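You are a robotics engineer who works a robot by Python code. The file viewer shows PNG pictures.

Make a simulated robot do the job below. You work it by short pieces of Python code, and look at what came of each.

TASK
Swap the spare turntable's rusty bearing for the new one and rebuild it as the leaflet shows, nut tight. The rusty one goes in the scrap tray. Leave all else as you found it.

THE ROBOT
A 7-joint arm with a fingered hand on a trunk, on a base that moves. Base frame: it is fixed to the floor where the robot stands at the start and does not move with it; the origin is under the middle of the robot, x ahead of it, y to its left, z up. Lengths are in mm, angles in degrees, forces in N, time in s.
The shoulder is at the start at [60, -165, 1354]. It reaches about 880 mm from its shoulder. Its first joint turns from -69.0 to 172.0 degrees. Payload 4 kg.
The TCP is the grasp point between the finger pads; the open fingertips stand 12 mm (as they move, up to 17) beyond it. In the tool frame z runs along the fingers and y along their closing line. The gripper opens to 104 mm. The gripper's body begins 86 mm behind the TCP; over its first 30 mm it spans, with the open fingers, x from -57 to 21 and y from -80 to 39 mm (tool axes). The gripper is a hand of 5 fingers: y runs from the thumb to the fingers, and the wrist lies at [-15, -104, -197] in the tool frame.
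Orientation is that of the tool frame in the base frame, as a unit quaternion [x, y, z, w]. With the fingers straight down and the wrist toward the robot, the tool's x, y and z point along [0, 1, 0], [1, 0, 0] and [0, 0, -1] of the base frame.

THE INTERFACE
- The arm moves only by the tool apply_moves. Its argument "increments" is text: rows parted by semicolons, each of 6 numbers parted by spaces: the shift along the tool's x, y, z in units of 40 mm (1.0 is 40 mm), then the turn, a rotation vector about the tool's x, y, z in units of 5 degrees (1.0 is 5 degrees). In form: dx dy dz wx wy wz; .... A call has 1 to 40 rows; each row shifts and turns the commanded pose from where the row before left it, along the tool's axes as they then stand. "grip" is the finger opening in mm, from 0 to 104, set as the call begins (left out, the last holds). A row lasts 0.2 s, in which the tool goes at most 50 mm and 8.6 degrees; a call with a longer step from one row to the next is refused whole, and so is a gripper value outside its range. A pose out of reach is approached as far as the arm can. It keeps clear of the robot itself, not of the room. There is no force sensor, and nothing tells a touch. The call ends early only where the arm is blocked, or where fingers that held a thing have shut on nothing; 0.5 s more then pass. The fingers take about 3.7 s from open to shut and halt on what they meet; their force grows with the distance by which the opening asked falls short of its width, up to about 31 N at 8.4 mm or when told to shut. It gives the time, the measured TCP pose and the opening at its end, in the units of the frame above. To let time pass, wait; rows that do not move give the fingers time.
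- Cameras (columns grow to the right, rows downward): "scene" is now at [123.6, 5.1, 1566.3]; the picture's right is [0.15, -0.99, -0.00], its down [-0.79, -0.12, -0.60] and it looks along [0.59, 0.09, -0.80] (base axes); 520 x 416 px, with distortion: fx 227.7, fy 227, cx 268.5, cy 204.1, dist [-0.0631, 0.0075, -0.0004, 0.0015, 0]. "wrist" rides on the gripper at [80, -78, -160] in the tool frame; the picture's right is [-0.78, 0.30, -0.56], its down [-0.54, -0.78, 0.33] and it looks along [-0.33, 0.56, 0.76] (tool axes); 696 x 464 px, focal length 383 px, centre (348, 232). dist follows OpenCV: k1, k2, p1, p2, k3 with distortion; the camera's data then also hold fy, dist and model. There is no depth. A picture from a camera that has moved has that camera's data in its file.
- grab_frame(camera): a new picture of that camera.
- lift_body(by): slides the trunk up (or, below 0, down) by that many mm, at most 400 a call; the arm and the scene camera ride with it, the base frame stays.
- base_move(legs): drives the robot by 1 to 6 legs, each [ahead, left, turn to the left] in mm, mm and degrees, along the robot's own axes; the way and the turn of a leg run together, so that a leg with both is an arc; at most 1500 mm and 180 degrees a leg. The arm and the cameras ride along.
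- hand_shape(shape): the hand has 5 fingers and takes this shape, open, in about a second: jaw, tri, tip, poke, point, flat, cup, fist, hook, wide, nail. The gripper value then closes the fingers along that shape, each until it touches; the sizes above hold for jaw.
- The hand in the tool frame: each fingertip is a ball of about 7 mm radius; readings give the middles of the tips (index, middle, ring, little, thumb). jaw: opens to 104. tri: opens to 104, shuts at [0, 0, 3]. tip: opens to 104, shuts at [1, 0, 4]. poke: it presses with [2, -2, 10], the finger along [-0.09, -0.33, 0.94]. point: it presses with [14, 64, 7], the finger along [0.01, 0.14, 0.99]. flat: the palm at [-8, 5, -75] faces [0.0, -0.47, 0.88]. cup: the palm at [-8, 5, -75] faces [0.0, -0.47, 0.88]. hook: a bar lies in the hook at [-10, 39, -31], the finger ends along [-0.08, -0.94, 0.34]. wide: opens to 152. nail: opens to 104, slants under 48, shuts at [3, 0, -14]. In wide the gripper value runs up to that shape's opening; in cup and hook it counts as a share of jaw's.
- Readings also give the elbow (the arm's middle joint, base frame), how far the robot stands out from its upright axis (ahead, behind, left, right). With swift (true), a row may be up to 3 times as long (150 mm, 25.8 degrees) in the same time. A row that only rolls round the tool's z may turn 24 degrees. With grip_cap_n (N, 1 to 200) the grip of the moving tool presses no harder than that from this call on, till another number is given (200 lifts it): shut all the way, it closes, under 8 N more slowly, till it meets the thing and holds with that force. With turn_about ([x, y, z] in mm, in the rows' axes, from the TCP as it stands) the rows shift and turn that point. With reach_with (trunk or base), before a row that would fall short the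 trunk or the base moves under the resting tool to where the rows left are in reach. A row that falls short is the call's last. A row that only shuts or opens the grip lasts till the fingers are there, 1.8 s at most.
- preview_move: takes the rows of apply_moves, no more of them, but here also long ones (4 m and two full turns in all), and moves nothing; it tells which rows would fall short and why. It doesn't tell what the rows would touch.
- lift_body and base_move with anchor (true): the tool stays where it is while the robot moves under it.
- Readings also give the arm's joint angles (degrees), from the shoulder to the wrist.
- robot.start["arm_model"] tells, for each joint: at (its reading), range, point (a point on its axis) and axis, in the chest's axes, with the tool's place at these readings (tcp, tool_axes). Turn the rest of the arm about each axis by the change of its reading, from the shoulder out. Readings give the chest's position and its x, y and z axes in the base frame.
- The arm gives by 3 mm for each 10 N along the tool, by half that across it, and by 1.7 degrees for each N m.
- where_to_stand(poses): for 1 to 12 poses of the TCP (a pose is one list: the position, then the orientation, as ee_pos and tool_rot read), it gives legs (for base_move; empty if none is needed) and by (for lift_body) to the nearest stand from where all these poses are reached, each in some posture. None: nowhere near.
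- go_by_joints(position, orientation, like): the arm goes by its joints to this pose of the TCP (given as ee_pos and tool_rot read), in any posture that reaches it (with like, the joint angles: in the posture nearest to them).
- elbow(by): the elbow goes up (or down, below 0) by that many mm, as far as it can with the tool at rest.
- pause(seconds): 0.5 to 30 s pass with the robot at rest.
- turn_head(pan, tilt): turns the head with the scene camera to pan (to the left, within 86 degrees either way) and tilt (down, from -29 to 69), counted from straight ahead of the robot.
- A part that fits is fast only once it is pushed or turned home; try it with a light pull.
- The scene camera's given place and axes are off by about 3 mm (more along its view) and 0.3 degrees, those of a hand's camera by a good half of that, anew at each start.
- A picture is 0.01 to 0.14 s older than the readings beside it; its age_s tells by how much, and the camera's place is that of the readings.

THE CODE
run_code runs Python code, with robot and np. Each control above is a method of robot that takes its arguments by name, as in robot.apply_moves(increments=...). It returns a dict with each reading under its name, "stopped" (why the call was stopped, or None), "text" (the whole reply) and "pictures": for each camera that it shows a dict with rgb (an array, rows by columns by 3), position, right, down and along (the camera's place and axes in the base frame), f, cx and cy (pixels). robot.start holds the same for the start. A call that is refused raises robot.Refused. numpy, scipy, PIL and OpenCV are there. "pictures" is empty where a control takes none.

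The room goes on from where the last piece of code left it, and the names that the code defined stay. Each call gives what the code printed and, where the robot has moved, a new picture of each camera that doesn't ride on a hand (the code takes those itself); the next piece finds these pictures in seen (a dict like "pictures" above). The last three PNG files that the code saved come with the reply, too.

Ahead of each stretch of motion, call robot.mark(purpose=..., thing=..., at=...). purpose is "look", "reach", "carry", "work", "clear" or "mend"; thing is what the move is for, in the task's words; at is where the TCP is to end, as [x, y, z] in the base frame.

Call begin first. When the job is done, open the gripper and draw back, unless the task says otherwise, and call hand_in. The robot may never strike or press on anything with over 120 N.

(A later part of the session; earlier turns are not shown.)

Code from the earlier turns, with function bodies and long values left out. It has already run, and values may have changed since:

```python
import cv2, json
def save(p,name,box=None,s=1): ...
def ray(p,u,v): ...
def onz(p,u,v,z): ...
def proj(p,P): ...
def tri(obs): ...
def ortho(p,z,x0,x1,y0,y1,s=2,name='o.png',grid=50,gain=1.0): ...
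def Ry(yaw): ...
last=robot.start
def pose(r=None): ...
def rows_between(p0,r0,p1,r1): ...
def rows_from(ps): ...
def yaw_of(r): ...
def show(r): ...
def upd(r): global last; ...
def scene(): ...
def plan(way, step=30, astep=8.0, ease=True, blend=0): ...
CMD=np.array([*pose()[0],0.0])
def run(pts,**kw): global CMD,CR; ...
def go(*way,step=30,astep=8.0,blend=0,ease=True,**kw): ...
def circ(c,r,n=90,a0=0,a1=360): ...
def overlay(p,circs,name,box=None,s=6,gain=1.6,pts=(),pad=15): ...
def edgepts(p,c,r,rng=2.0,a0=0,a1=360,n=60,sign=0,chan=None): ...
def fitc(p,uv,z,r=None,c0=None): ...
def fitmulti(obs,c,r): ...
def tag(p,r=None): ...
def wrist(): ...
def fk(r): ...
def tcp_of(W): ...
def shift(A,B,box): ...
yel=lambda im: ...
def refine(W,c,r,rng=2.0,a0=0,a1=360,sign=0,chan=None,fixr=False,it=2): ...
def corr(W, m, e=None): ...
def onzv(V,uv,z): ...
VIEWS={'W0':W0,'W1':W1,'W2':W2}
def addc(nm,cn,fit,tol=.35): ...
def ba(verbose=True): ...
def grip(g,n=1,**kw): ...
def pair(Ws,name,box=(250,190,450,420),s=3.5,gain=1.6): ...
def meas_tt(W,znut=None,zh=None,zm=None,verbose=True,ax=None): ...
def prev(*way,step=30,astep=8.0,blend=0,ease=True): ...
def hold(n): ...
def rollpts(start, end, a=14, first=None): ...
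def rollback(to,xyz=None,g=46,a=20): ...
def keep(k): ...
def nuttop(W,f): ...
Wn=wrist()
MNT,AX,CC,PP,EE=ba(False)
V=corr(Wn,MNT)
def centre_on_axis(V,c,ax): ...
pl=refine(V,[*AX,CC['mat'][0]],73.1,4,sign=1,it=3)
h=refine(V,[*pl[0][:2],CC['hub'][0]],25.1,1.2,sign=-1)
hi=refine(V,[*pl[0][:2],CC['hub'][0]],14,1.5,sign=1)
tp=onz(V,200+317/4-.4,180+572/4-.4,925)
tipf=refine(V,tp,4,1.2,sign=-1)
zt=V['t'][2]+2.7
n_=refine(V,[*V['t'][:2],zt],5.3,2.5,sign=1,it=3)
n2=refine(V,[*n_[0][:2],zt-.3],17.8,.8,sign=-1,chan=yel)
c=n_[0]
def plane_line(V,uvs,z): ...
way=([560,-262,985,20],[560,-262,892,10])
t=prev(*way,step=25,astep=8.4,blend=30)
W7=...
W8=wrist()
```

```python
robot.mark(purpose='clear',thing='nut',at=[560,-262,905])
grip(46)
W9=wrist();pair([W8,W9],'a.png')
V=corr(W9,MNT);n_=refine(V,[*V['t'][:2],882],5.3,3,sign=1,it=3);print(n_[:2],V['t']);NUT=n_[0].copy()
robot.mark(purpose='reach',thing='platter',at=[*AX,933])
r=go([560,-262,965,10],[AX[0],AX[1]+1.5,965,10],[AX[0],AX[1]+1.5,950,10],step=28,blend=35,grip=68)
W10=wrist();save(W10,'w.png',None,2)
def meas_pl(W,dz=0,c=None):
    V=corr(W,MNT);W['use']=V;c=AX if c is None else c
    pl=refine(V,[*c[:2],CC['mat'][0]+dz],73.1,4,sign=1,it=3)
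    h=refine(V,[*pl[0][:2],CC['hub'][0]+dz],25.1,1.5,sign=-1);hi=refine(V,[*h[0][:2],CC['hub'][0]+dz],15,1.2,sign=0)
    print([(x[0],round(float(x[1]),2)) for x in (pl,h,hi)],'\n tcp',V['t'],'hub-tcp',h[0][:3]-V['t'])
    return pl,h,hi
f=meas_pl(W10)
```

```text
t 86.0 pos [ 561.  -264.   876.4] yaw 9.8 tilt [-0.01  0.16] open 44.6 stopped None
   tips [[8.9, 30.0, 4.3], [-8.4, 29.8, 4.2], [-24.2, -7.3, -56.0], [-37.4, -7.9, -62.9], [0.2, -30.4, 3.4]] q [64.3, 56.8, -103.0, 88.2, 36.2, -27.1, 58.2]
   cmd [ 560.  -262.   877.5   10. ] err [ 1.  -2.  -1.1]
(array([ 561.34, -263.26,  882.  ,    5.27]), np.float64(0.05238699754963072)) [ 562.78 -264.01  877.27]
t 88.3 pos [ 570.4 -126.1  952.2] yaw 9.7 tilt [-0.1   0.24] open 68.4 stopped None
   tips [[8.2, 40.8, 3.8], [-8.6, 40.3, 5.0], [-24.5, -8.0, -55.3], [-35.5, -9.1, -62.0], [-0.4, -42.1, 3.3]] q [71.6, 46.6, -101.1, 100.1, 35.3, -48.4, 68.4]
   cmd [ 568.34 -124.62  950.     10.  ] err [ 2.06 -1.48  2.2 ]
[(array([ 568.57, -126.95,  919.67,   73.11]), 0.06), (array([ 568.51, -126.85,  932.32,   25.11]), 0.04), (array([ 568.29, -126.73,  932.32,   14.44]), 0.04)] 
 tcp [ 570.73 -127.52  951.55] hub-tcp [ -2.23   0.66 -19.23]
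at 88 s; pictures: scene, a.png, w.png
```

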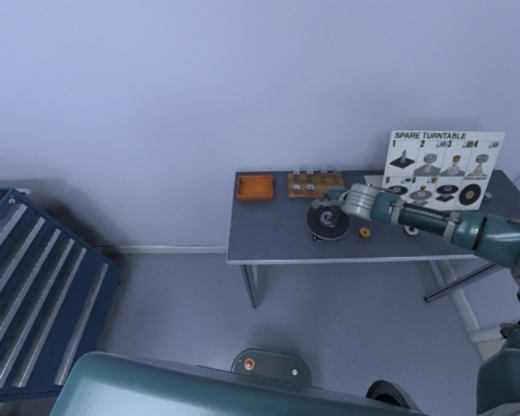

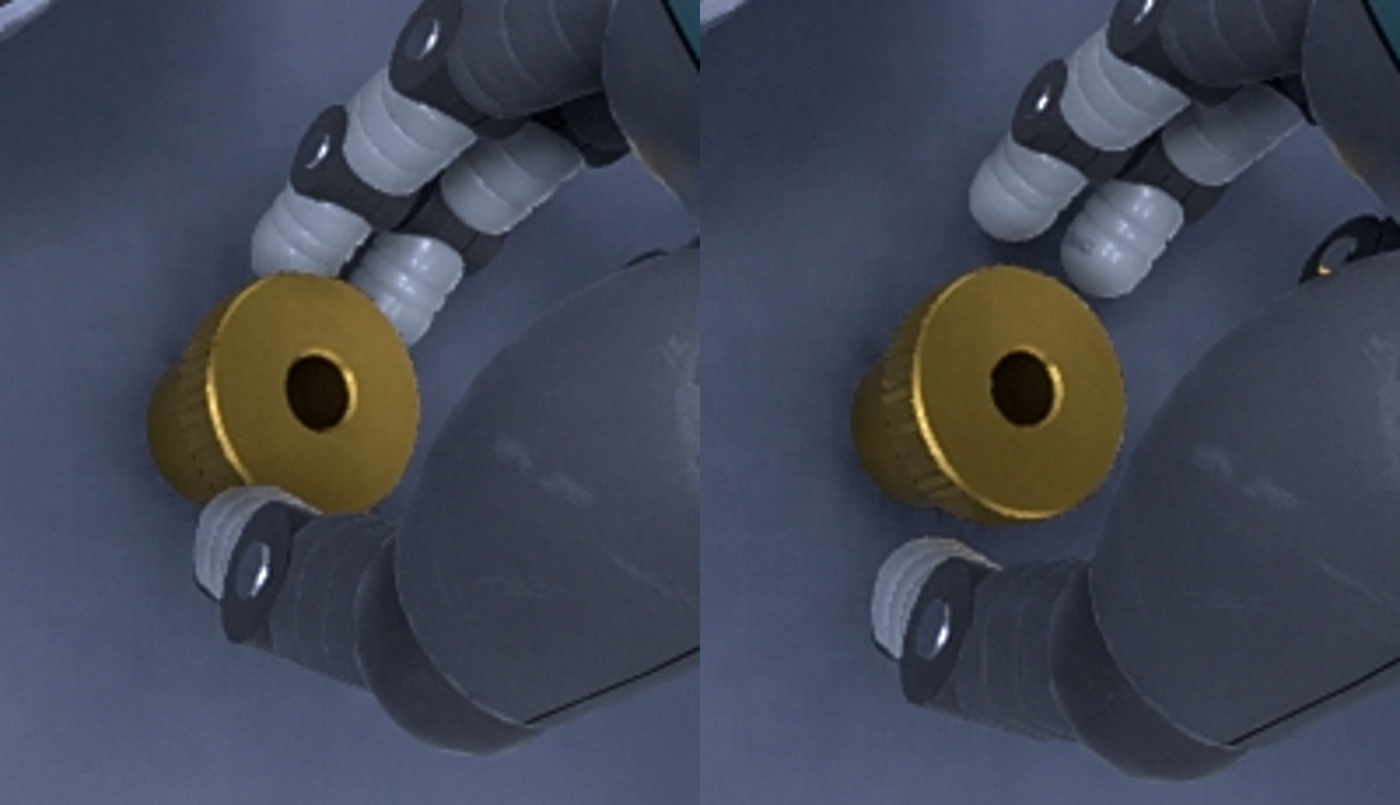

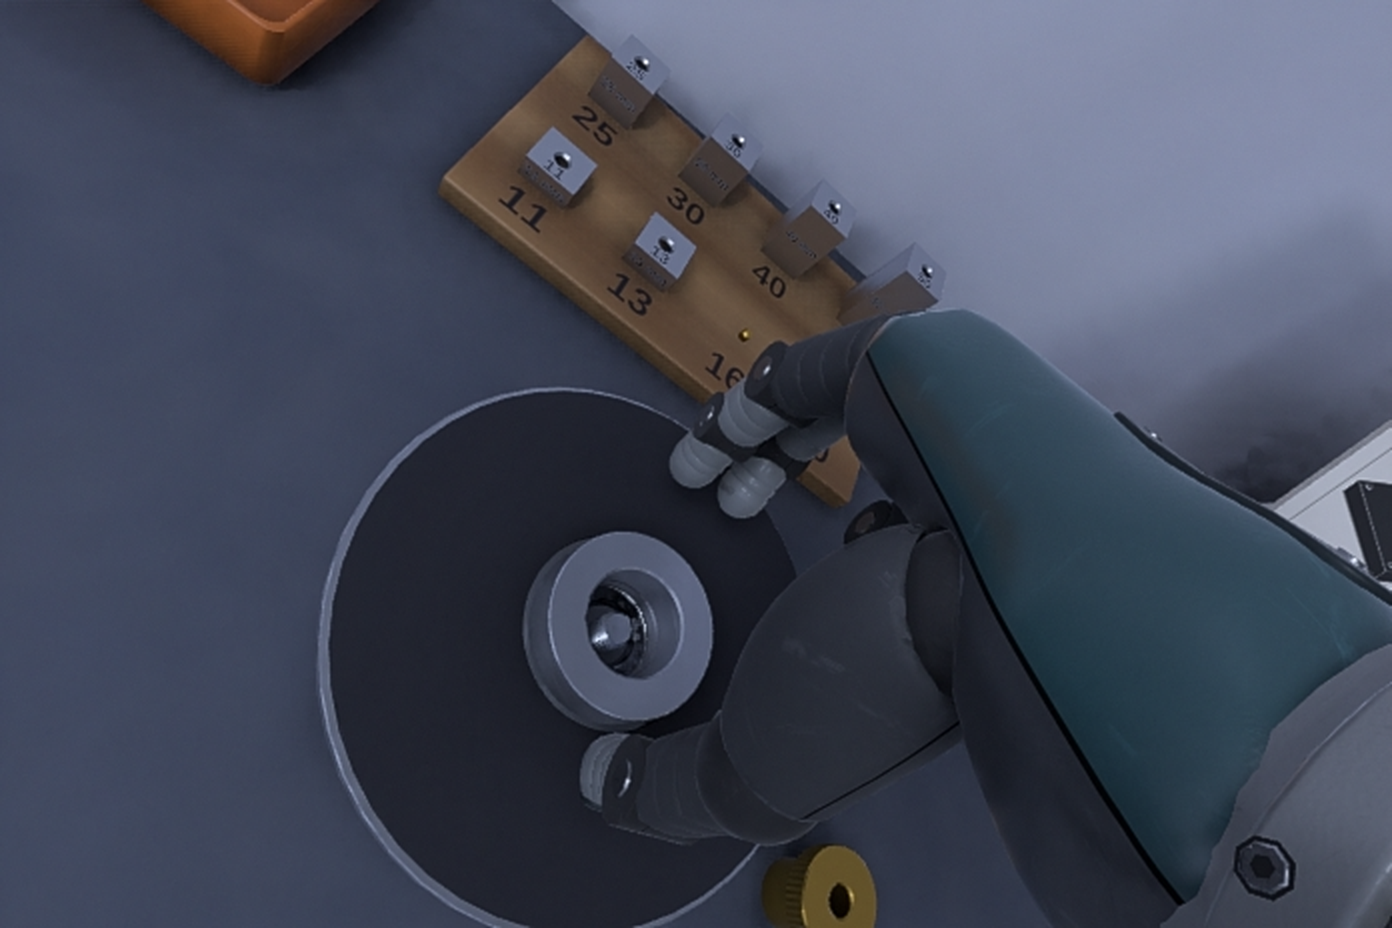

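```python
VIEWS['W10']=W10;addc('W10','hub',f[1]);addc('W10','mat',f[0])
r=go([CMD[0]-1.8,CMD[1]+.6,932.0,10],step=10,grip=62)
W11=wrist();f=meas_pl(W11)
grip(30)
W12=wrist();f=meas_pl(W12);pair([W11,W12],'a.png')
```

```text
t 89.3 pos [ 567.6 -126.5  931.5] yaw 9.8 tilt [-0.01  0.16] open 61.9 stopped None
   tips [[7.3, 37.1, 4.1], [-8.6, 37.3, 3.7], [-24.5, -8.0, -55.3], [-35.7, -7.7, -62.1], [-0.3, -37.7, 2.8]] q [69.0, 45.7, -100.9, 98.3, 32.5, -47.1, 69.6]
   cmd [ 566.54 -124.02  932.     10.  ] err [ 1.06 -2.48 -0.5 ]
[(array([ 568.6 , -125.85,  919.67,   73.39]), 0.06), (array([ 568.53, -125.77,  932.32,   25.23]), 0.05), (array([ 568.27, -125.64,  932.32,   14.47]), 0.05)] 
 tcp [ 567.91 -125.44  932.21] hub-tcp [ 0.62 -0.33  0.12]
t 90.6 pos [ 567.6 -126.6  931.5] yaw 9.8 tilt [-0.01  0.16] open 36.2 stopped None
   tips [[9.3, 27.5, 3.9], [-8.7, 28.2, 3.8], [-25.3, -6.7, -60.0], [-36.1, -7.5, -66.5], [1.6, -29.3, 3.2]] q [69.1, 45.7, -100.9, 98.3, 32.6, -47.1, 69.6]
   cmd [ 566.54 -124.02  932.     10.  ] err [ 1.06 -2.58 -0.5 ]
[(array([ 568.85, -126.04,  919.67,   73.36]), 0.07), (array([ 568.77, -126.06,  932.32,   25.16]), 0.1), (array([ 568.58, -125.93,  932.32,   14.44]), 0.06)] 
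 tcp [ 568.04 -125.57  932.18] hub-tcp [ 0.73 -0.49  0.15]
at 91 s; pictures: scene, a.png
```

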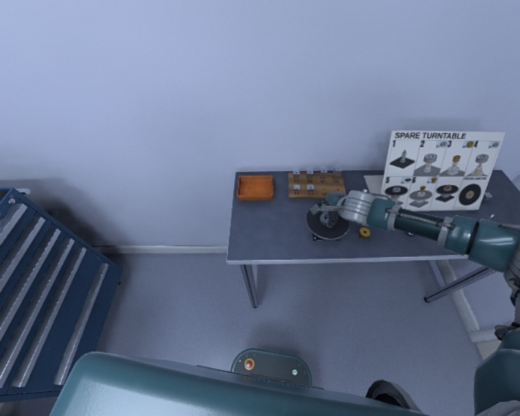

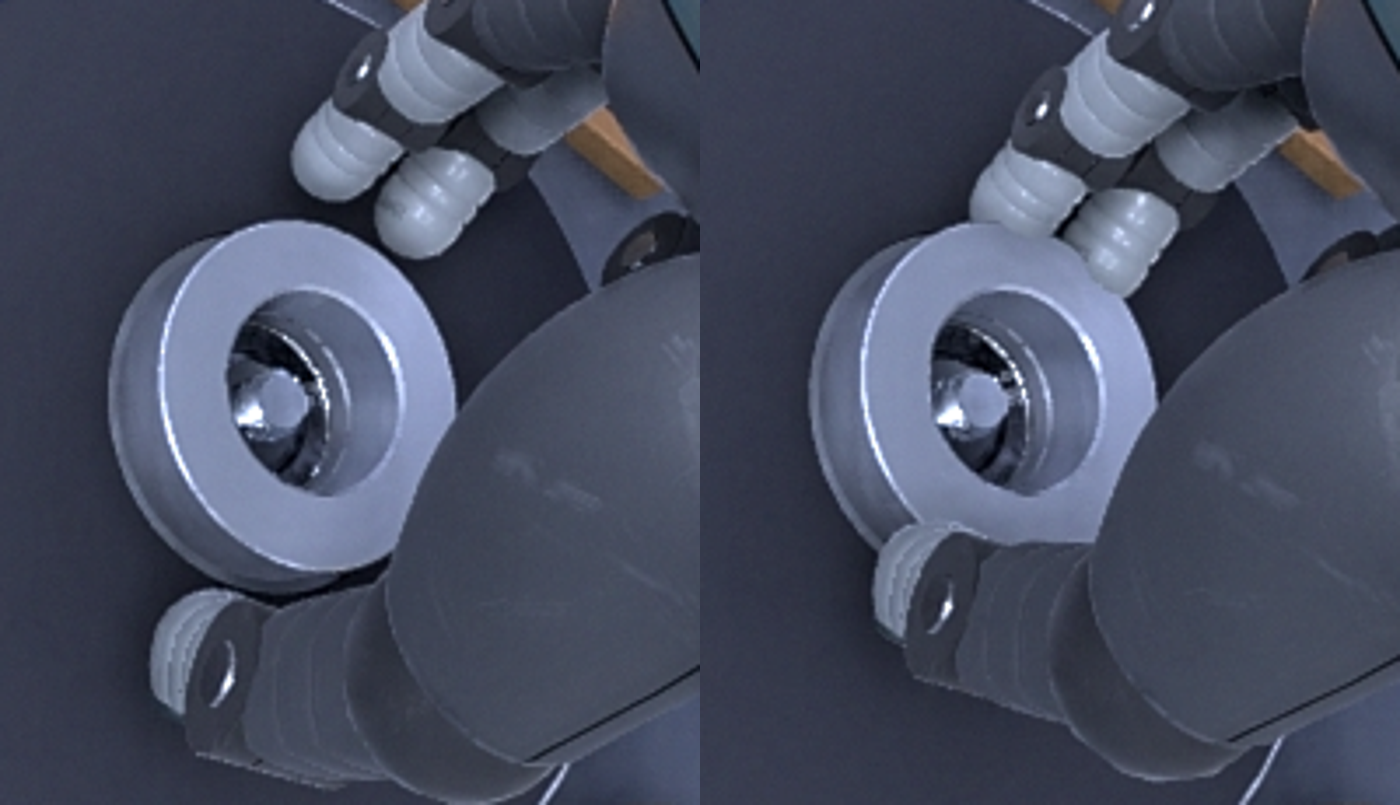

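```python
PL_CMD=CMD.copy();PL_T=W12['use']['t']
robot.mark(purpose='carry',thing='platter',at=[530,75,915])
r=go([CMD[0],CMD[1],952,10],step=6,grip=24)
W13=wrist();f=meas_pl(W13,19);pair([W12,W13],'a.png')
S=scene();save(S,'s.png',(280,160,380,260),9)
```

```text
t 91.9 pos [ 567.3 -126.6  951.8] yaw 9.7 tilt [-0.1   0.24] open 35.2 stopped None
   tips [[9.3, 27.5, 3.9], [-8.6, 28.3, 4.4], [-25.4, -5.4, -66.2], [-37.1, -5.7, -69.9], [1.6, -29.3, 3.2]] q [72.2, 46.8, -101.8, 100.7, 35.1, -48.5, 69.1]
   cmd [ 566.54 -124.02  952.     10.  ] err [ 0.76 -2.58 -0.2 ]
[(array([ 568.45, -128.07,  938.67,   73.16]), 0.17), (array([ 568.56, -128.07,  951.32,   24.81]), 0.12), (array([ 568.1 , -128.15,  951.32,   14.37]), 0.08)] 
 tcp [ 567.56 -127.56  951.37] hub-tcp [ 0.99 -0.51 -0.04]
at 92 s; pictures: scene, a.png, s.png
```

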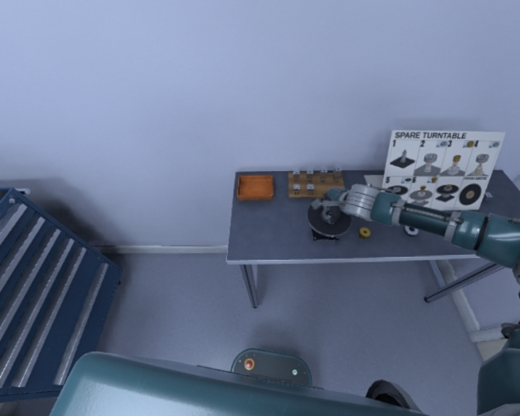

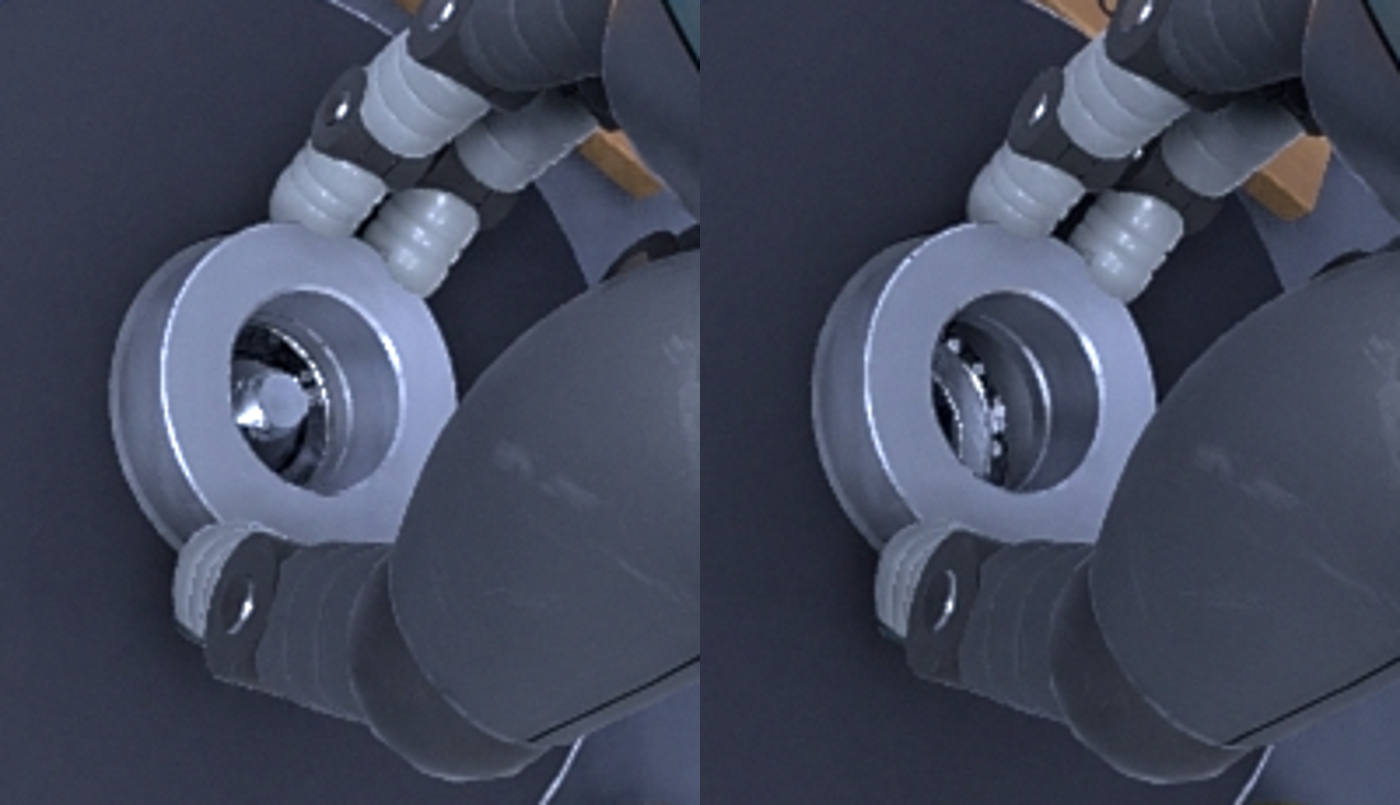

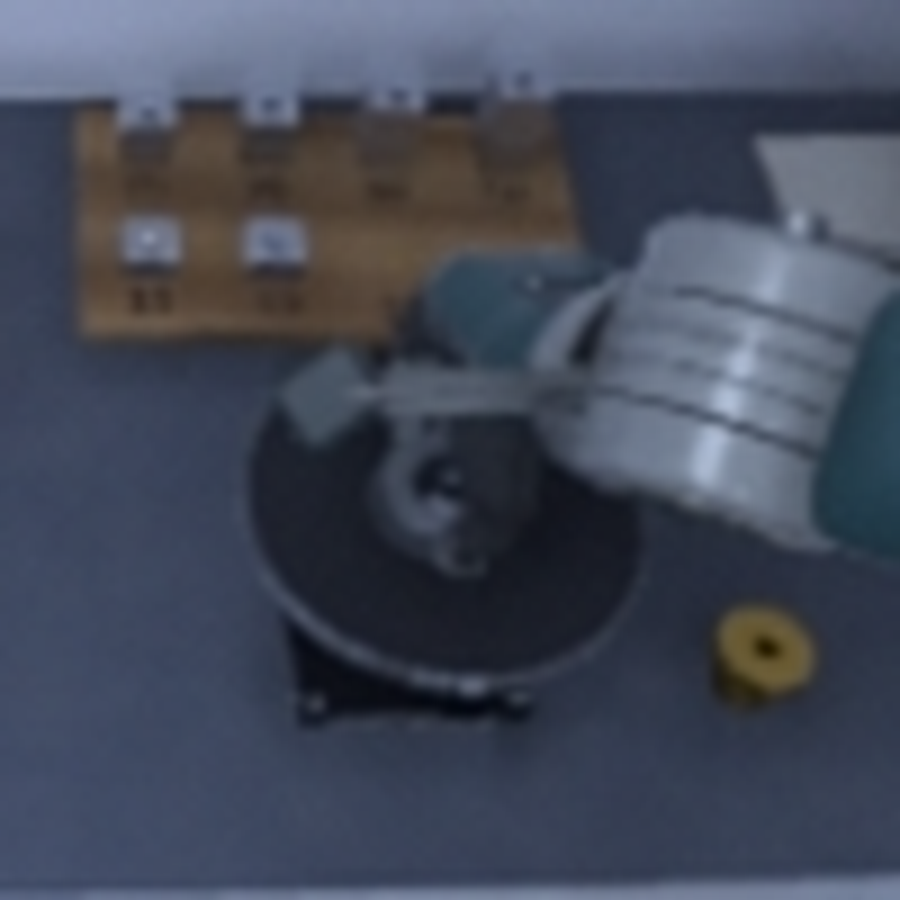

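```python
pts=plan([CMD,[CMD[0],CMD[1],1003,10]],step=10,ease=False)
pts+=plan([pts[-1],[CMD[0],CMD[1],1020,10],[530,75,1020,10],[530,75,945,10]],step=22,blend=40)
r=run(pts)
W14=wrist();f=meas_pl(W14,13,c=tcp_of(W14)[0]);save(W14,'w.png',None,2)
S=scene();S2=S;save(S,'s.png',(290,190,380,260),12)
```

```text
t 96.3 pos [531.7  73.  945.1] yaw 9.7 tilt [-0.01  0.16] open 34.7 stopped None
   tips [[9.3, 27.5, 3.9], [-9.0, 29.2, 4.1], [-25.4, -5.4, -66.2], [-37.1, -5.7, -69.9], [0.0, -29.2, 3.2]] q [69.5, 19.2, -101.5, 95.9, 29.5, -66.8, 85.0]
   cmd [530.  75. 945.  10.] err [ 1.7 -2.   0.1]
[(array([534.15,  74.59, 932.67,  73.05]), 0.18), (array([534.17,  74.47, 945.32,  24.97]), 0.12), (array([533.9 ,  74.57, 945.32,  14.38]), 0.07)] 
 tcp [533.51  75.19 945.15] hub-tcp [ 0.66 -0.72  0.17]
at 96 s; pictures: scene, w.png, s.png
```

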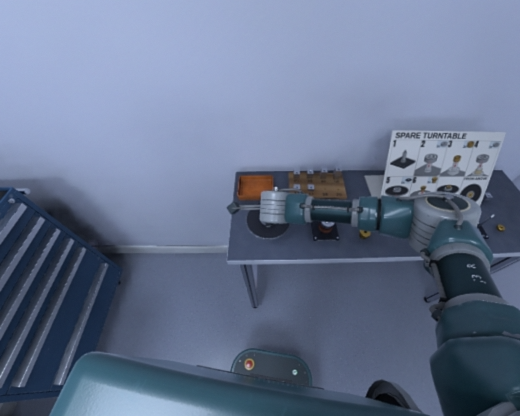

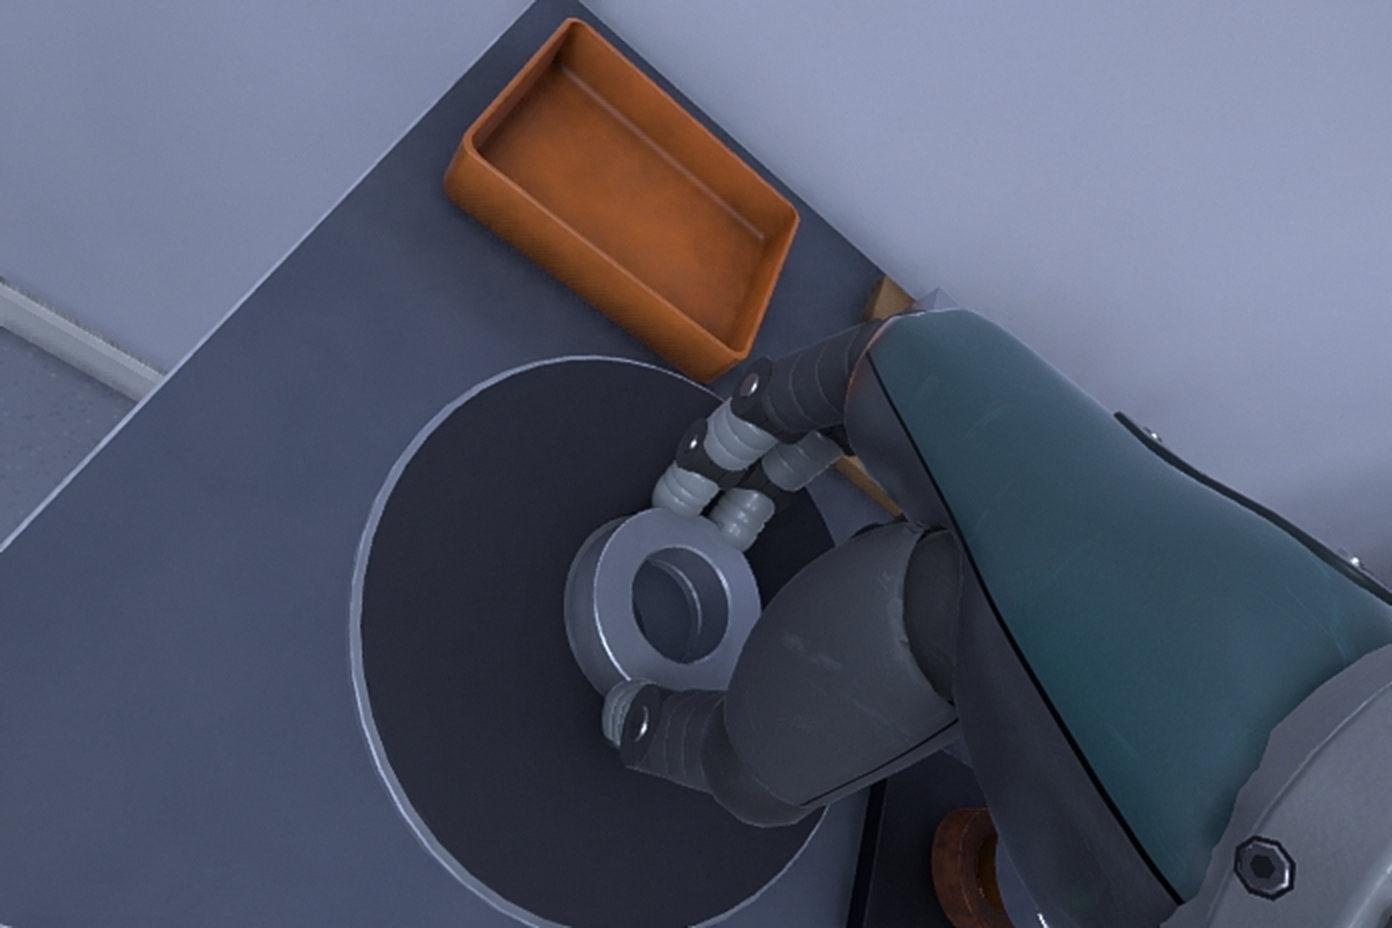

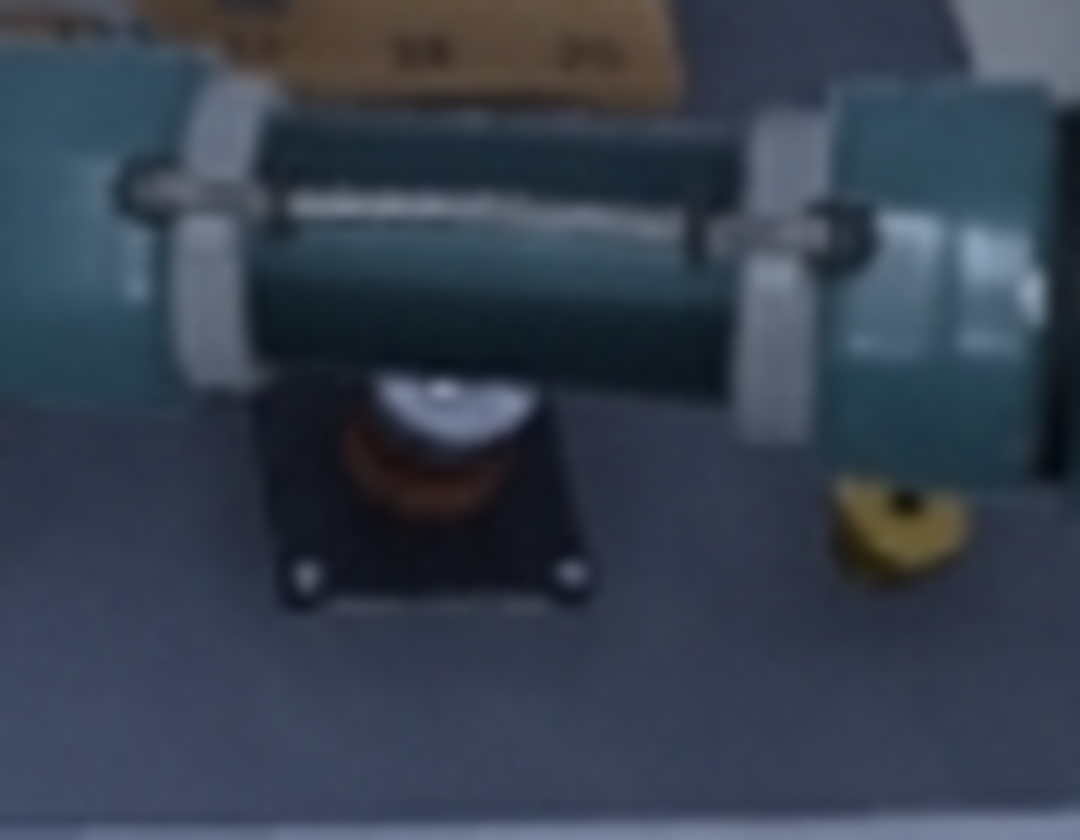

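```python
def zest(W): 
    return np.round([last['ee_pos'][2]-CMD[2],tcp_of(W)[0][2]-CMD[2],fk(last)[0][2]-CMD[2]],2)
print(zest(W14))
r=run([np.array([530,75,z,10]) for z in (940,932,926,922,919,916.5)])
W15=wrist();print(zest(W15),shift(W14,W15,[295,250,385,340]));pair([W14,W15],'a.png')
```

```text
[ 0.1   0.15 -0.16]
t 98.1 pos [531.   75.4 916.1] yaw 9.8 tilt [-0.01  0.16] open 35.6 stopped None
   tips [[6.7, 28.1, 3.7], [-9.0, 27.7, 4.2], [-25.4, -5.4, -66.2], [-37.1, -5.7, -69.9], [0.8, -28.8, 3.3]] q [67.2, 18.2, -103.1, 92.8, 26.8, -64.3, 86.3]
   cmd [530.   75.  916.5  10. ] err [ 1.   0.4 -0.4]
[-0.4   0.94  0.43] ((0.09227913748645022, 0.3910891515417845), 0.9290006778221371)
at 98 s; pictures: scene, a.png
```

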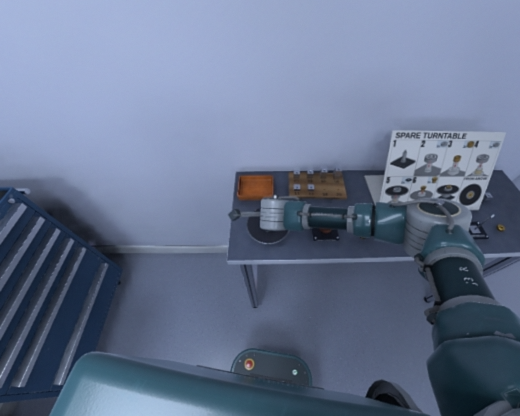

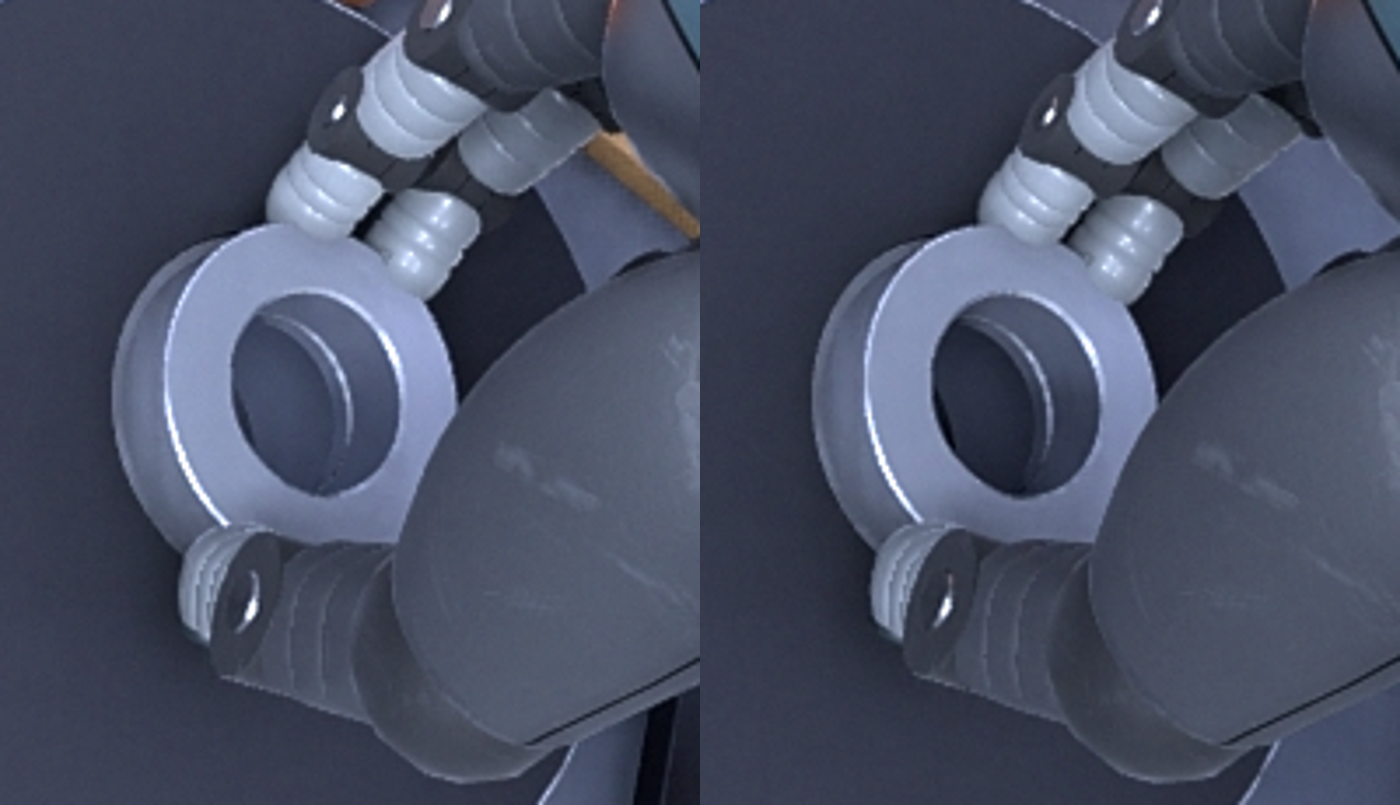

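```python
f=meas_pl(W15,-15.3,c=tcp_of(W15)[0]);V=W15['use'];c=f[1][0]
overlay(V,[[*c[:2],c[2]-58,24],[*c[:2],c[2]-62,24],[*c[:2],c[2]-66,24]],'a.png',box=[305,265,375,340],s=14,gain=3)
def oncyl(V,u,v,c,r,far=True):
    o,d=ray(V,u,v);e=o[:2]-np.array(c[:2]);a=d[:2]@d[:2];b=2*e@d[:2];cc=e@e-r*r
    t=(-b+(1 if far else -1)*np.sqrt(b*b-4*a*cc))/2/a;return o+t*d
for r_ in (23.7,24.2,25): print(c[2]-oncyl(V,321.2,311,c,r_)[2])
```

```text
[(array([532.37,  73.61, 904.37,  73.37]), 0.19), (array([532.25,  73.35, 917.02,  25.09]), 0.12), (array([532.02,  73.47, 917.02,  14.44]), 0.07)] 
 tcp [531.52  74.55 917.44] hub-tcp [ 0.73 -1.2  -0.42]
59.403135381437664
60.21947385023839
61.525545708293976
at 98 s; pictures: a.png
```

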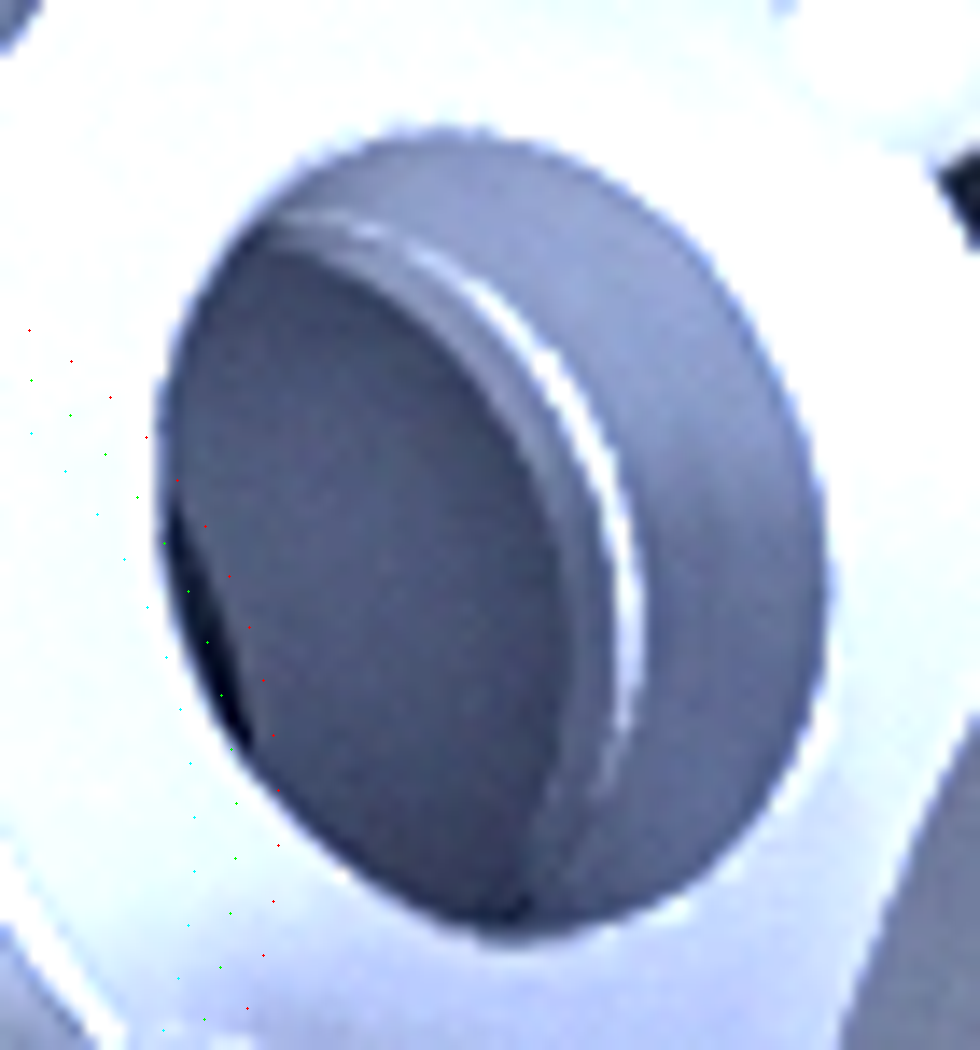

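```python
r=run([np.array([530,75,z,10]) for z in (914.5,912.5,911)])
W16=wrist();print(zest(W16),shift(W15,W16,[295,250,385,340]));pair([W15,W16],'a.png')
```

```text
t 99.2 pos [530.2  75.  910.5] yaw 9.8 tilt [-0.1   0.24] open 35.1 stopped None
   tips [[9.6, 26.4, 3.9], [-9.0, 27.7, 4.2], [-25.4, -5.4, -66.2], [-37.1, -5.7, -69.9], [0.5, -28.9, 3.0]] q [66.6, 18.0, -103.2, 91.9, 26.4, -63.7, 86.3]
   cmd [530.  75. 911.  10.] err [ 0.2  0.  -0.5]
[-0.5   0.43 -0.11] ((0.2489681960385468, 0.13603582399412062), 0.963376147894082)
at 99 s; pictures: scene, a.png
```

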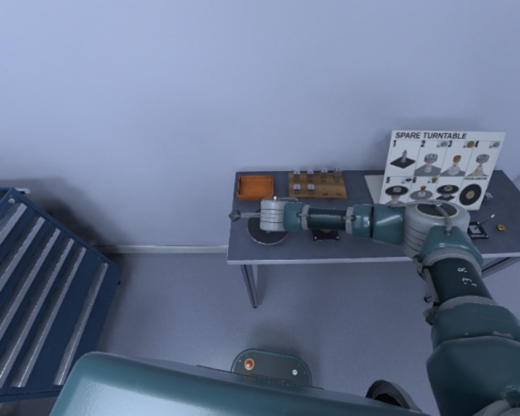

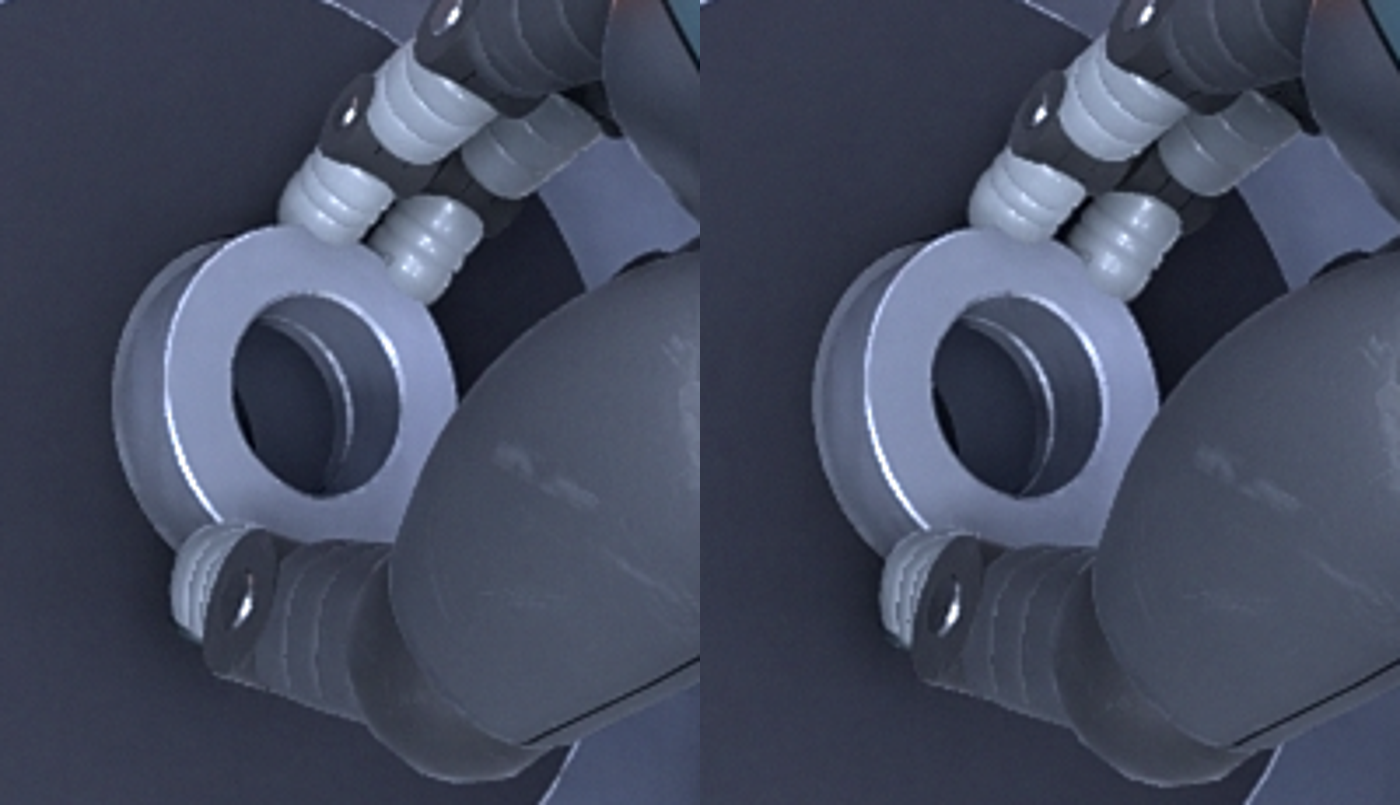

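```python
for n in ('W0','W1','W2'):
    V=corr(VIEWS[n],MNT,EE[n]);o=refine(V,PP['newb'],22.5,3,sign=-1,it=3);i_=refine(V,o[0][:3],8.5,2.5,sign=1,it=3);print(o[:2],i_[:2])
    overlay(V,[o[0],i_[0],[*o[0][:2],851,o[0][3]]],n+'.png',s=12,pad=6)
def track(A,B,uv,h=14):
    u,v=map(int,uv);a=A['rgb'].astype(np.float32).mean(2)[v-h:v+h+1,u-h:u+h+1];s=25
    u0,v0=max(0,u-h-s),max(0,v-h-s);b=B['rgb'].astype(np.float32).mean(2)[v0:v+h+s+1,u0:u+h+s+1]
    m=cv2.matchTemplate(b,a,cv2.TM_CCOEFF_NORMED);j,i=np.unravel_index(m.argmax(),m.shape)
    sub=lambda l,c,r_:.5*(l-r_)/(l-2*c+r_)
    return np.array([u0+i+h+sub(*m[j,i-1:i+2])-u,v0+j+h+sub(*m[j-1:j+2,i])-v]),m.max()
V=corr(W15,MNT);T=onz(corr(W14,MNT),235,71,880);uv=proj(V,T)[0];print(uv,track(W15,W16,uv),proj(V,T+[0,0,5.5])[0]-uv)
```

```text
(array([ 605.66, -441.15,  865.07,   23.46]), np.float64(0.20955636482003825)) (array([ 605.64, -441.1 ,  865.07,    9.62]), np.float64(0.09020183552242855))
(array([ 605.67, -441.42,  865.07,   23.65]), np.float64(0.20341753142043473)) (array([ 605.79, -441.66,  865.07,    9.47]), np.float64(0.0758298664273287))
(array([ 605.94, -441.69,  865.07,   23.71]), np.float64(0.12912905132023056)) (array([ 605.75, -441.97,  865.07,    9.71]), np.float64(0.06328546547663993))
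[248.38  43.37] (array([ 1.96, -5.72]), np.float32(0.9790962)) [ 2.8 -5.7]
at 99 s; pictures: W0.png, W1.png, W2.png
```

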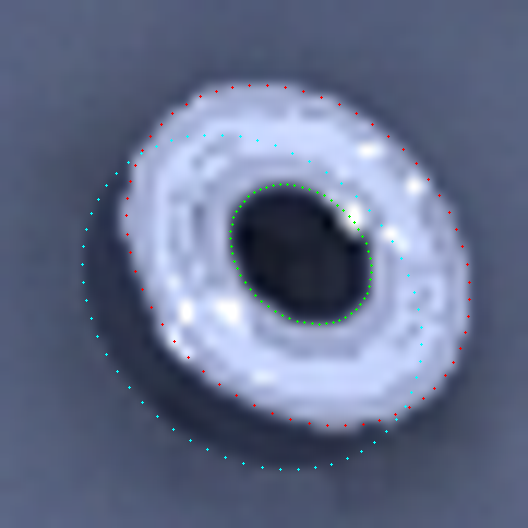

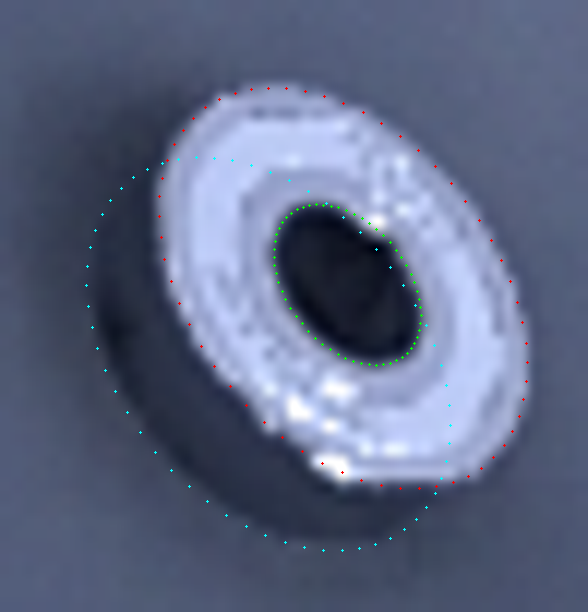

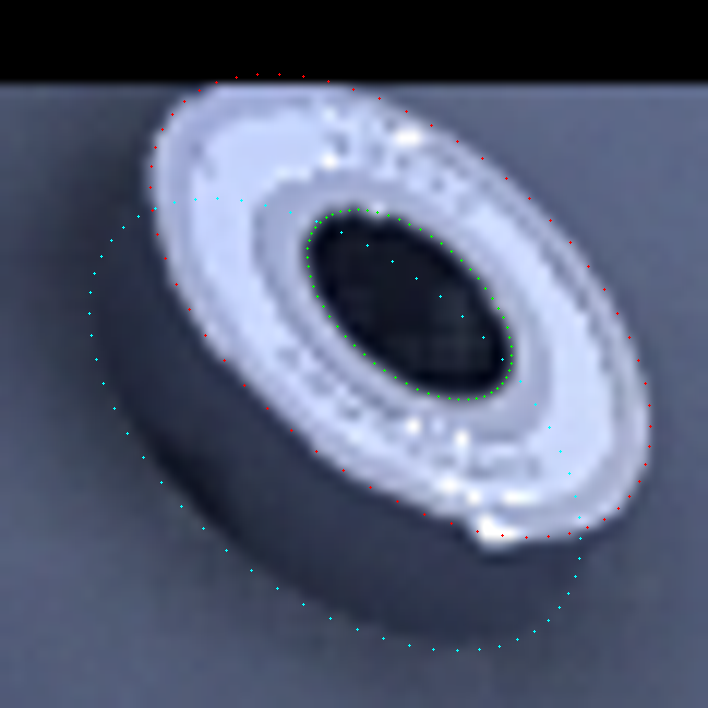

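```python
r=run([np.array([530,75,z,10]) for z in (909.5,908)])
W17=wrist();print(zest(W17),shift(W16,W17,[295,250,385,340]));pair([W16,W17],'a.png')
V=corr(W16,MNT);uv=proj(V,T)[0];print(uv,track(W16,W17,uv),proj(V,T+[0,0,3])[0]-uv)
```

```text
t 99.7 pos [530.3  75.1 910.1] yaw 9.8 tilt [0.06 0.25] open 35.5 stopped None
   tips [[9.6, 26.4, 3.9], [-9.0, 27.7, 4.2], [-25.4, -5.4, -66.2], [-37.1, -5.7, -69.9], [0.5, -28.9, 3.0]] q [66.5, 18.0, -103.1, 91.7, 26.2, -63.5, 86.3]
   cmd [530.  75. 908.  10.] err [0.3 0.1 2.1]
[2.1  3.12 2.19] ((0.12124959144760794, -0.07138941802931953), 0.9957376429444285)
[249.54  37.98] (array([0.52, 0.39]), np.float32(0.9453772)) [ 1.56 -3.21]
at 100 s; pictures: scene, a.png
```

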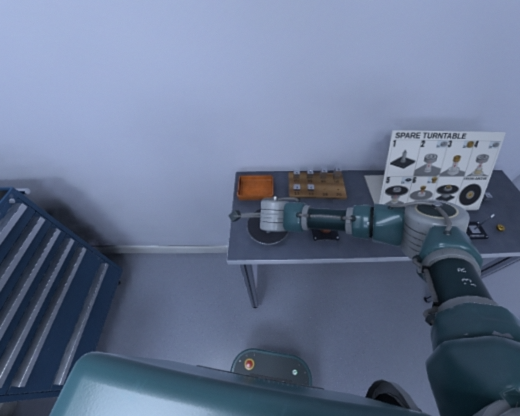

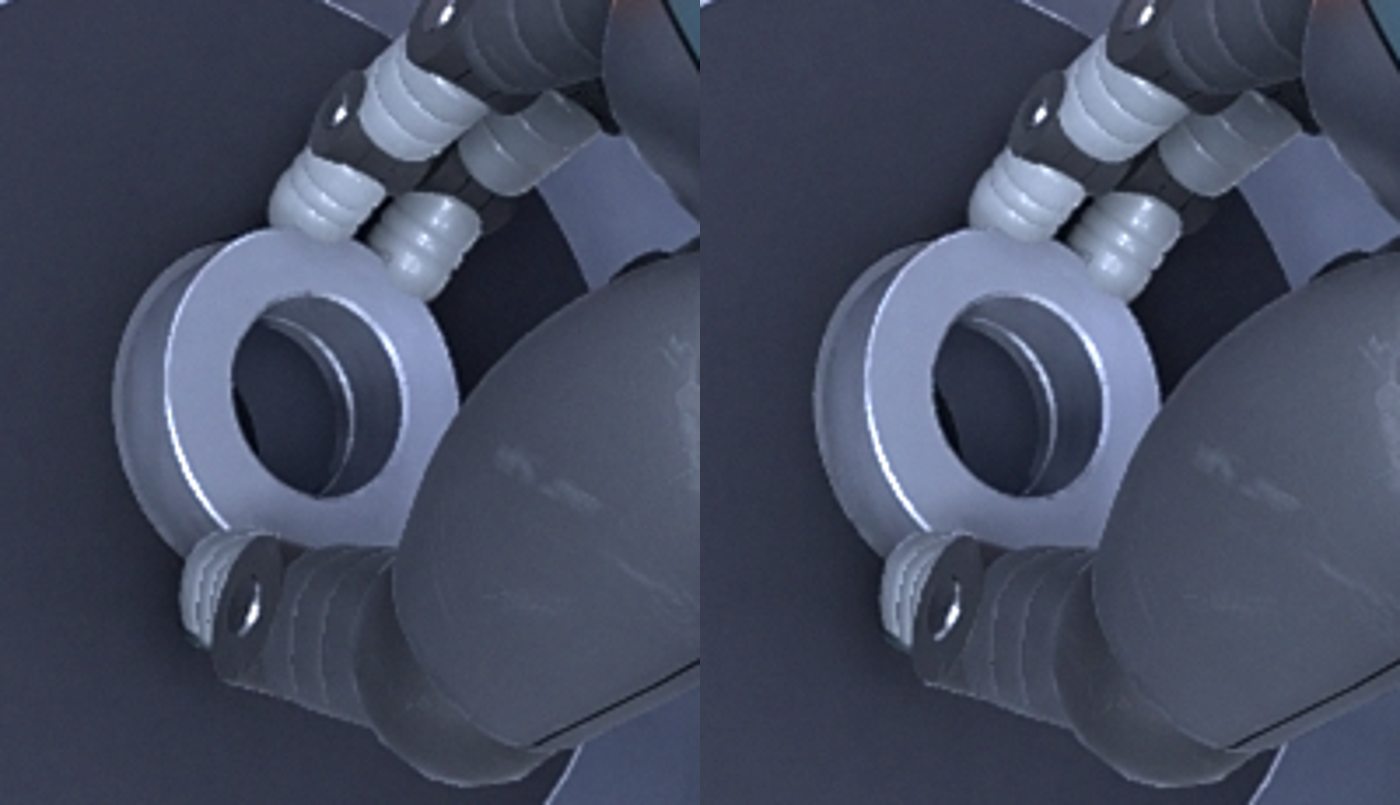

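```python
robot.mark(purpose='clear',thing='platter',at=[530,75,935])
r=run([np.array([530,75,910.5,10])]*5,grip=62)
W18=wrist();f=meas_pl(W18,-21.5,c=tcp_of(W18)[0]);PLAT=f[1][0].copy();PLAT_CMD=CMD.copy()
robot.mark(purpose='reach',thing='upper bearing',at=[*AX,910])
r=go([530,75,960,10],[566.8,-124.3,960,10],[566.8,-124.3,942,10],step=28,blend=30)
W19=wrist();save(W19,'w.png',None,2);pair([W18,W19],'a.png',box=(220,200,420,430))
```

```text
t 101.2 pos [532.1  74.9 910. ] yaw 9.8 tilt [-0.01  0.16] open 67.5 stopped None
   tips [[8.7, 38.4, 4.9], [-9.4, 44.9, 3.9], [-24.6, -5.9, -56.4], [-37.3, -8.3, -62.9], [-0.2, -40.3, 3.1]] q [66.4, 17.9, -103.1, 91.7, 26.3, -63.6, 86.2]
   cmd [530.   75.  910.5  10. ] err [ 2.1 -0.1 -0.5]
[(array([532.22,  74.29, 898.17,  73.07]), 0.07), (array([532.06,  74.42, 910.82,  25.08]), 0.05), (array([531.82,  74.61, 910.82,  14.37]), 0.06)] 
 tcp [532.16  75.06 908.96] hub-tcp [-0.1  -0.64  1.86]
t 103.9 pos [ 566.9 -124.1  943.6] yaw 9.8 tilt [-0.01  0.16] open 63.5 stopped None
   tips [[8.5, 38.3, 4.8], [-9.1, 38.2, 3.9], [-24.8, -6.8, -54.8], [-38.1, -7.2, -62.6], [0.0, -39.0, 3.5]] q [72.8, 45.9, -104.0, 99.9, 34.0, -47.4, 71.0]
   cmd [ 566.8 -124.3  942.    10. ] err [0.1 0.2 1.6]
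at 104 s; pictures: scene, w.png, a.png
```

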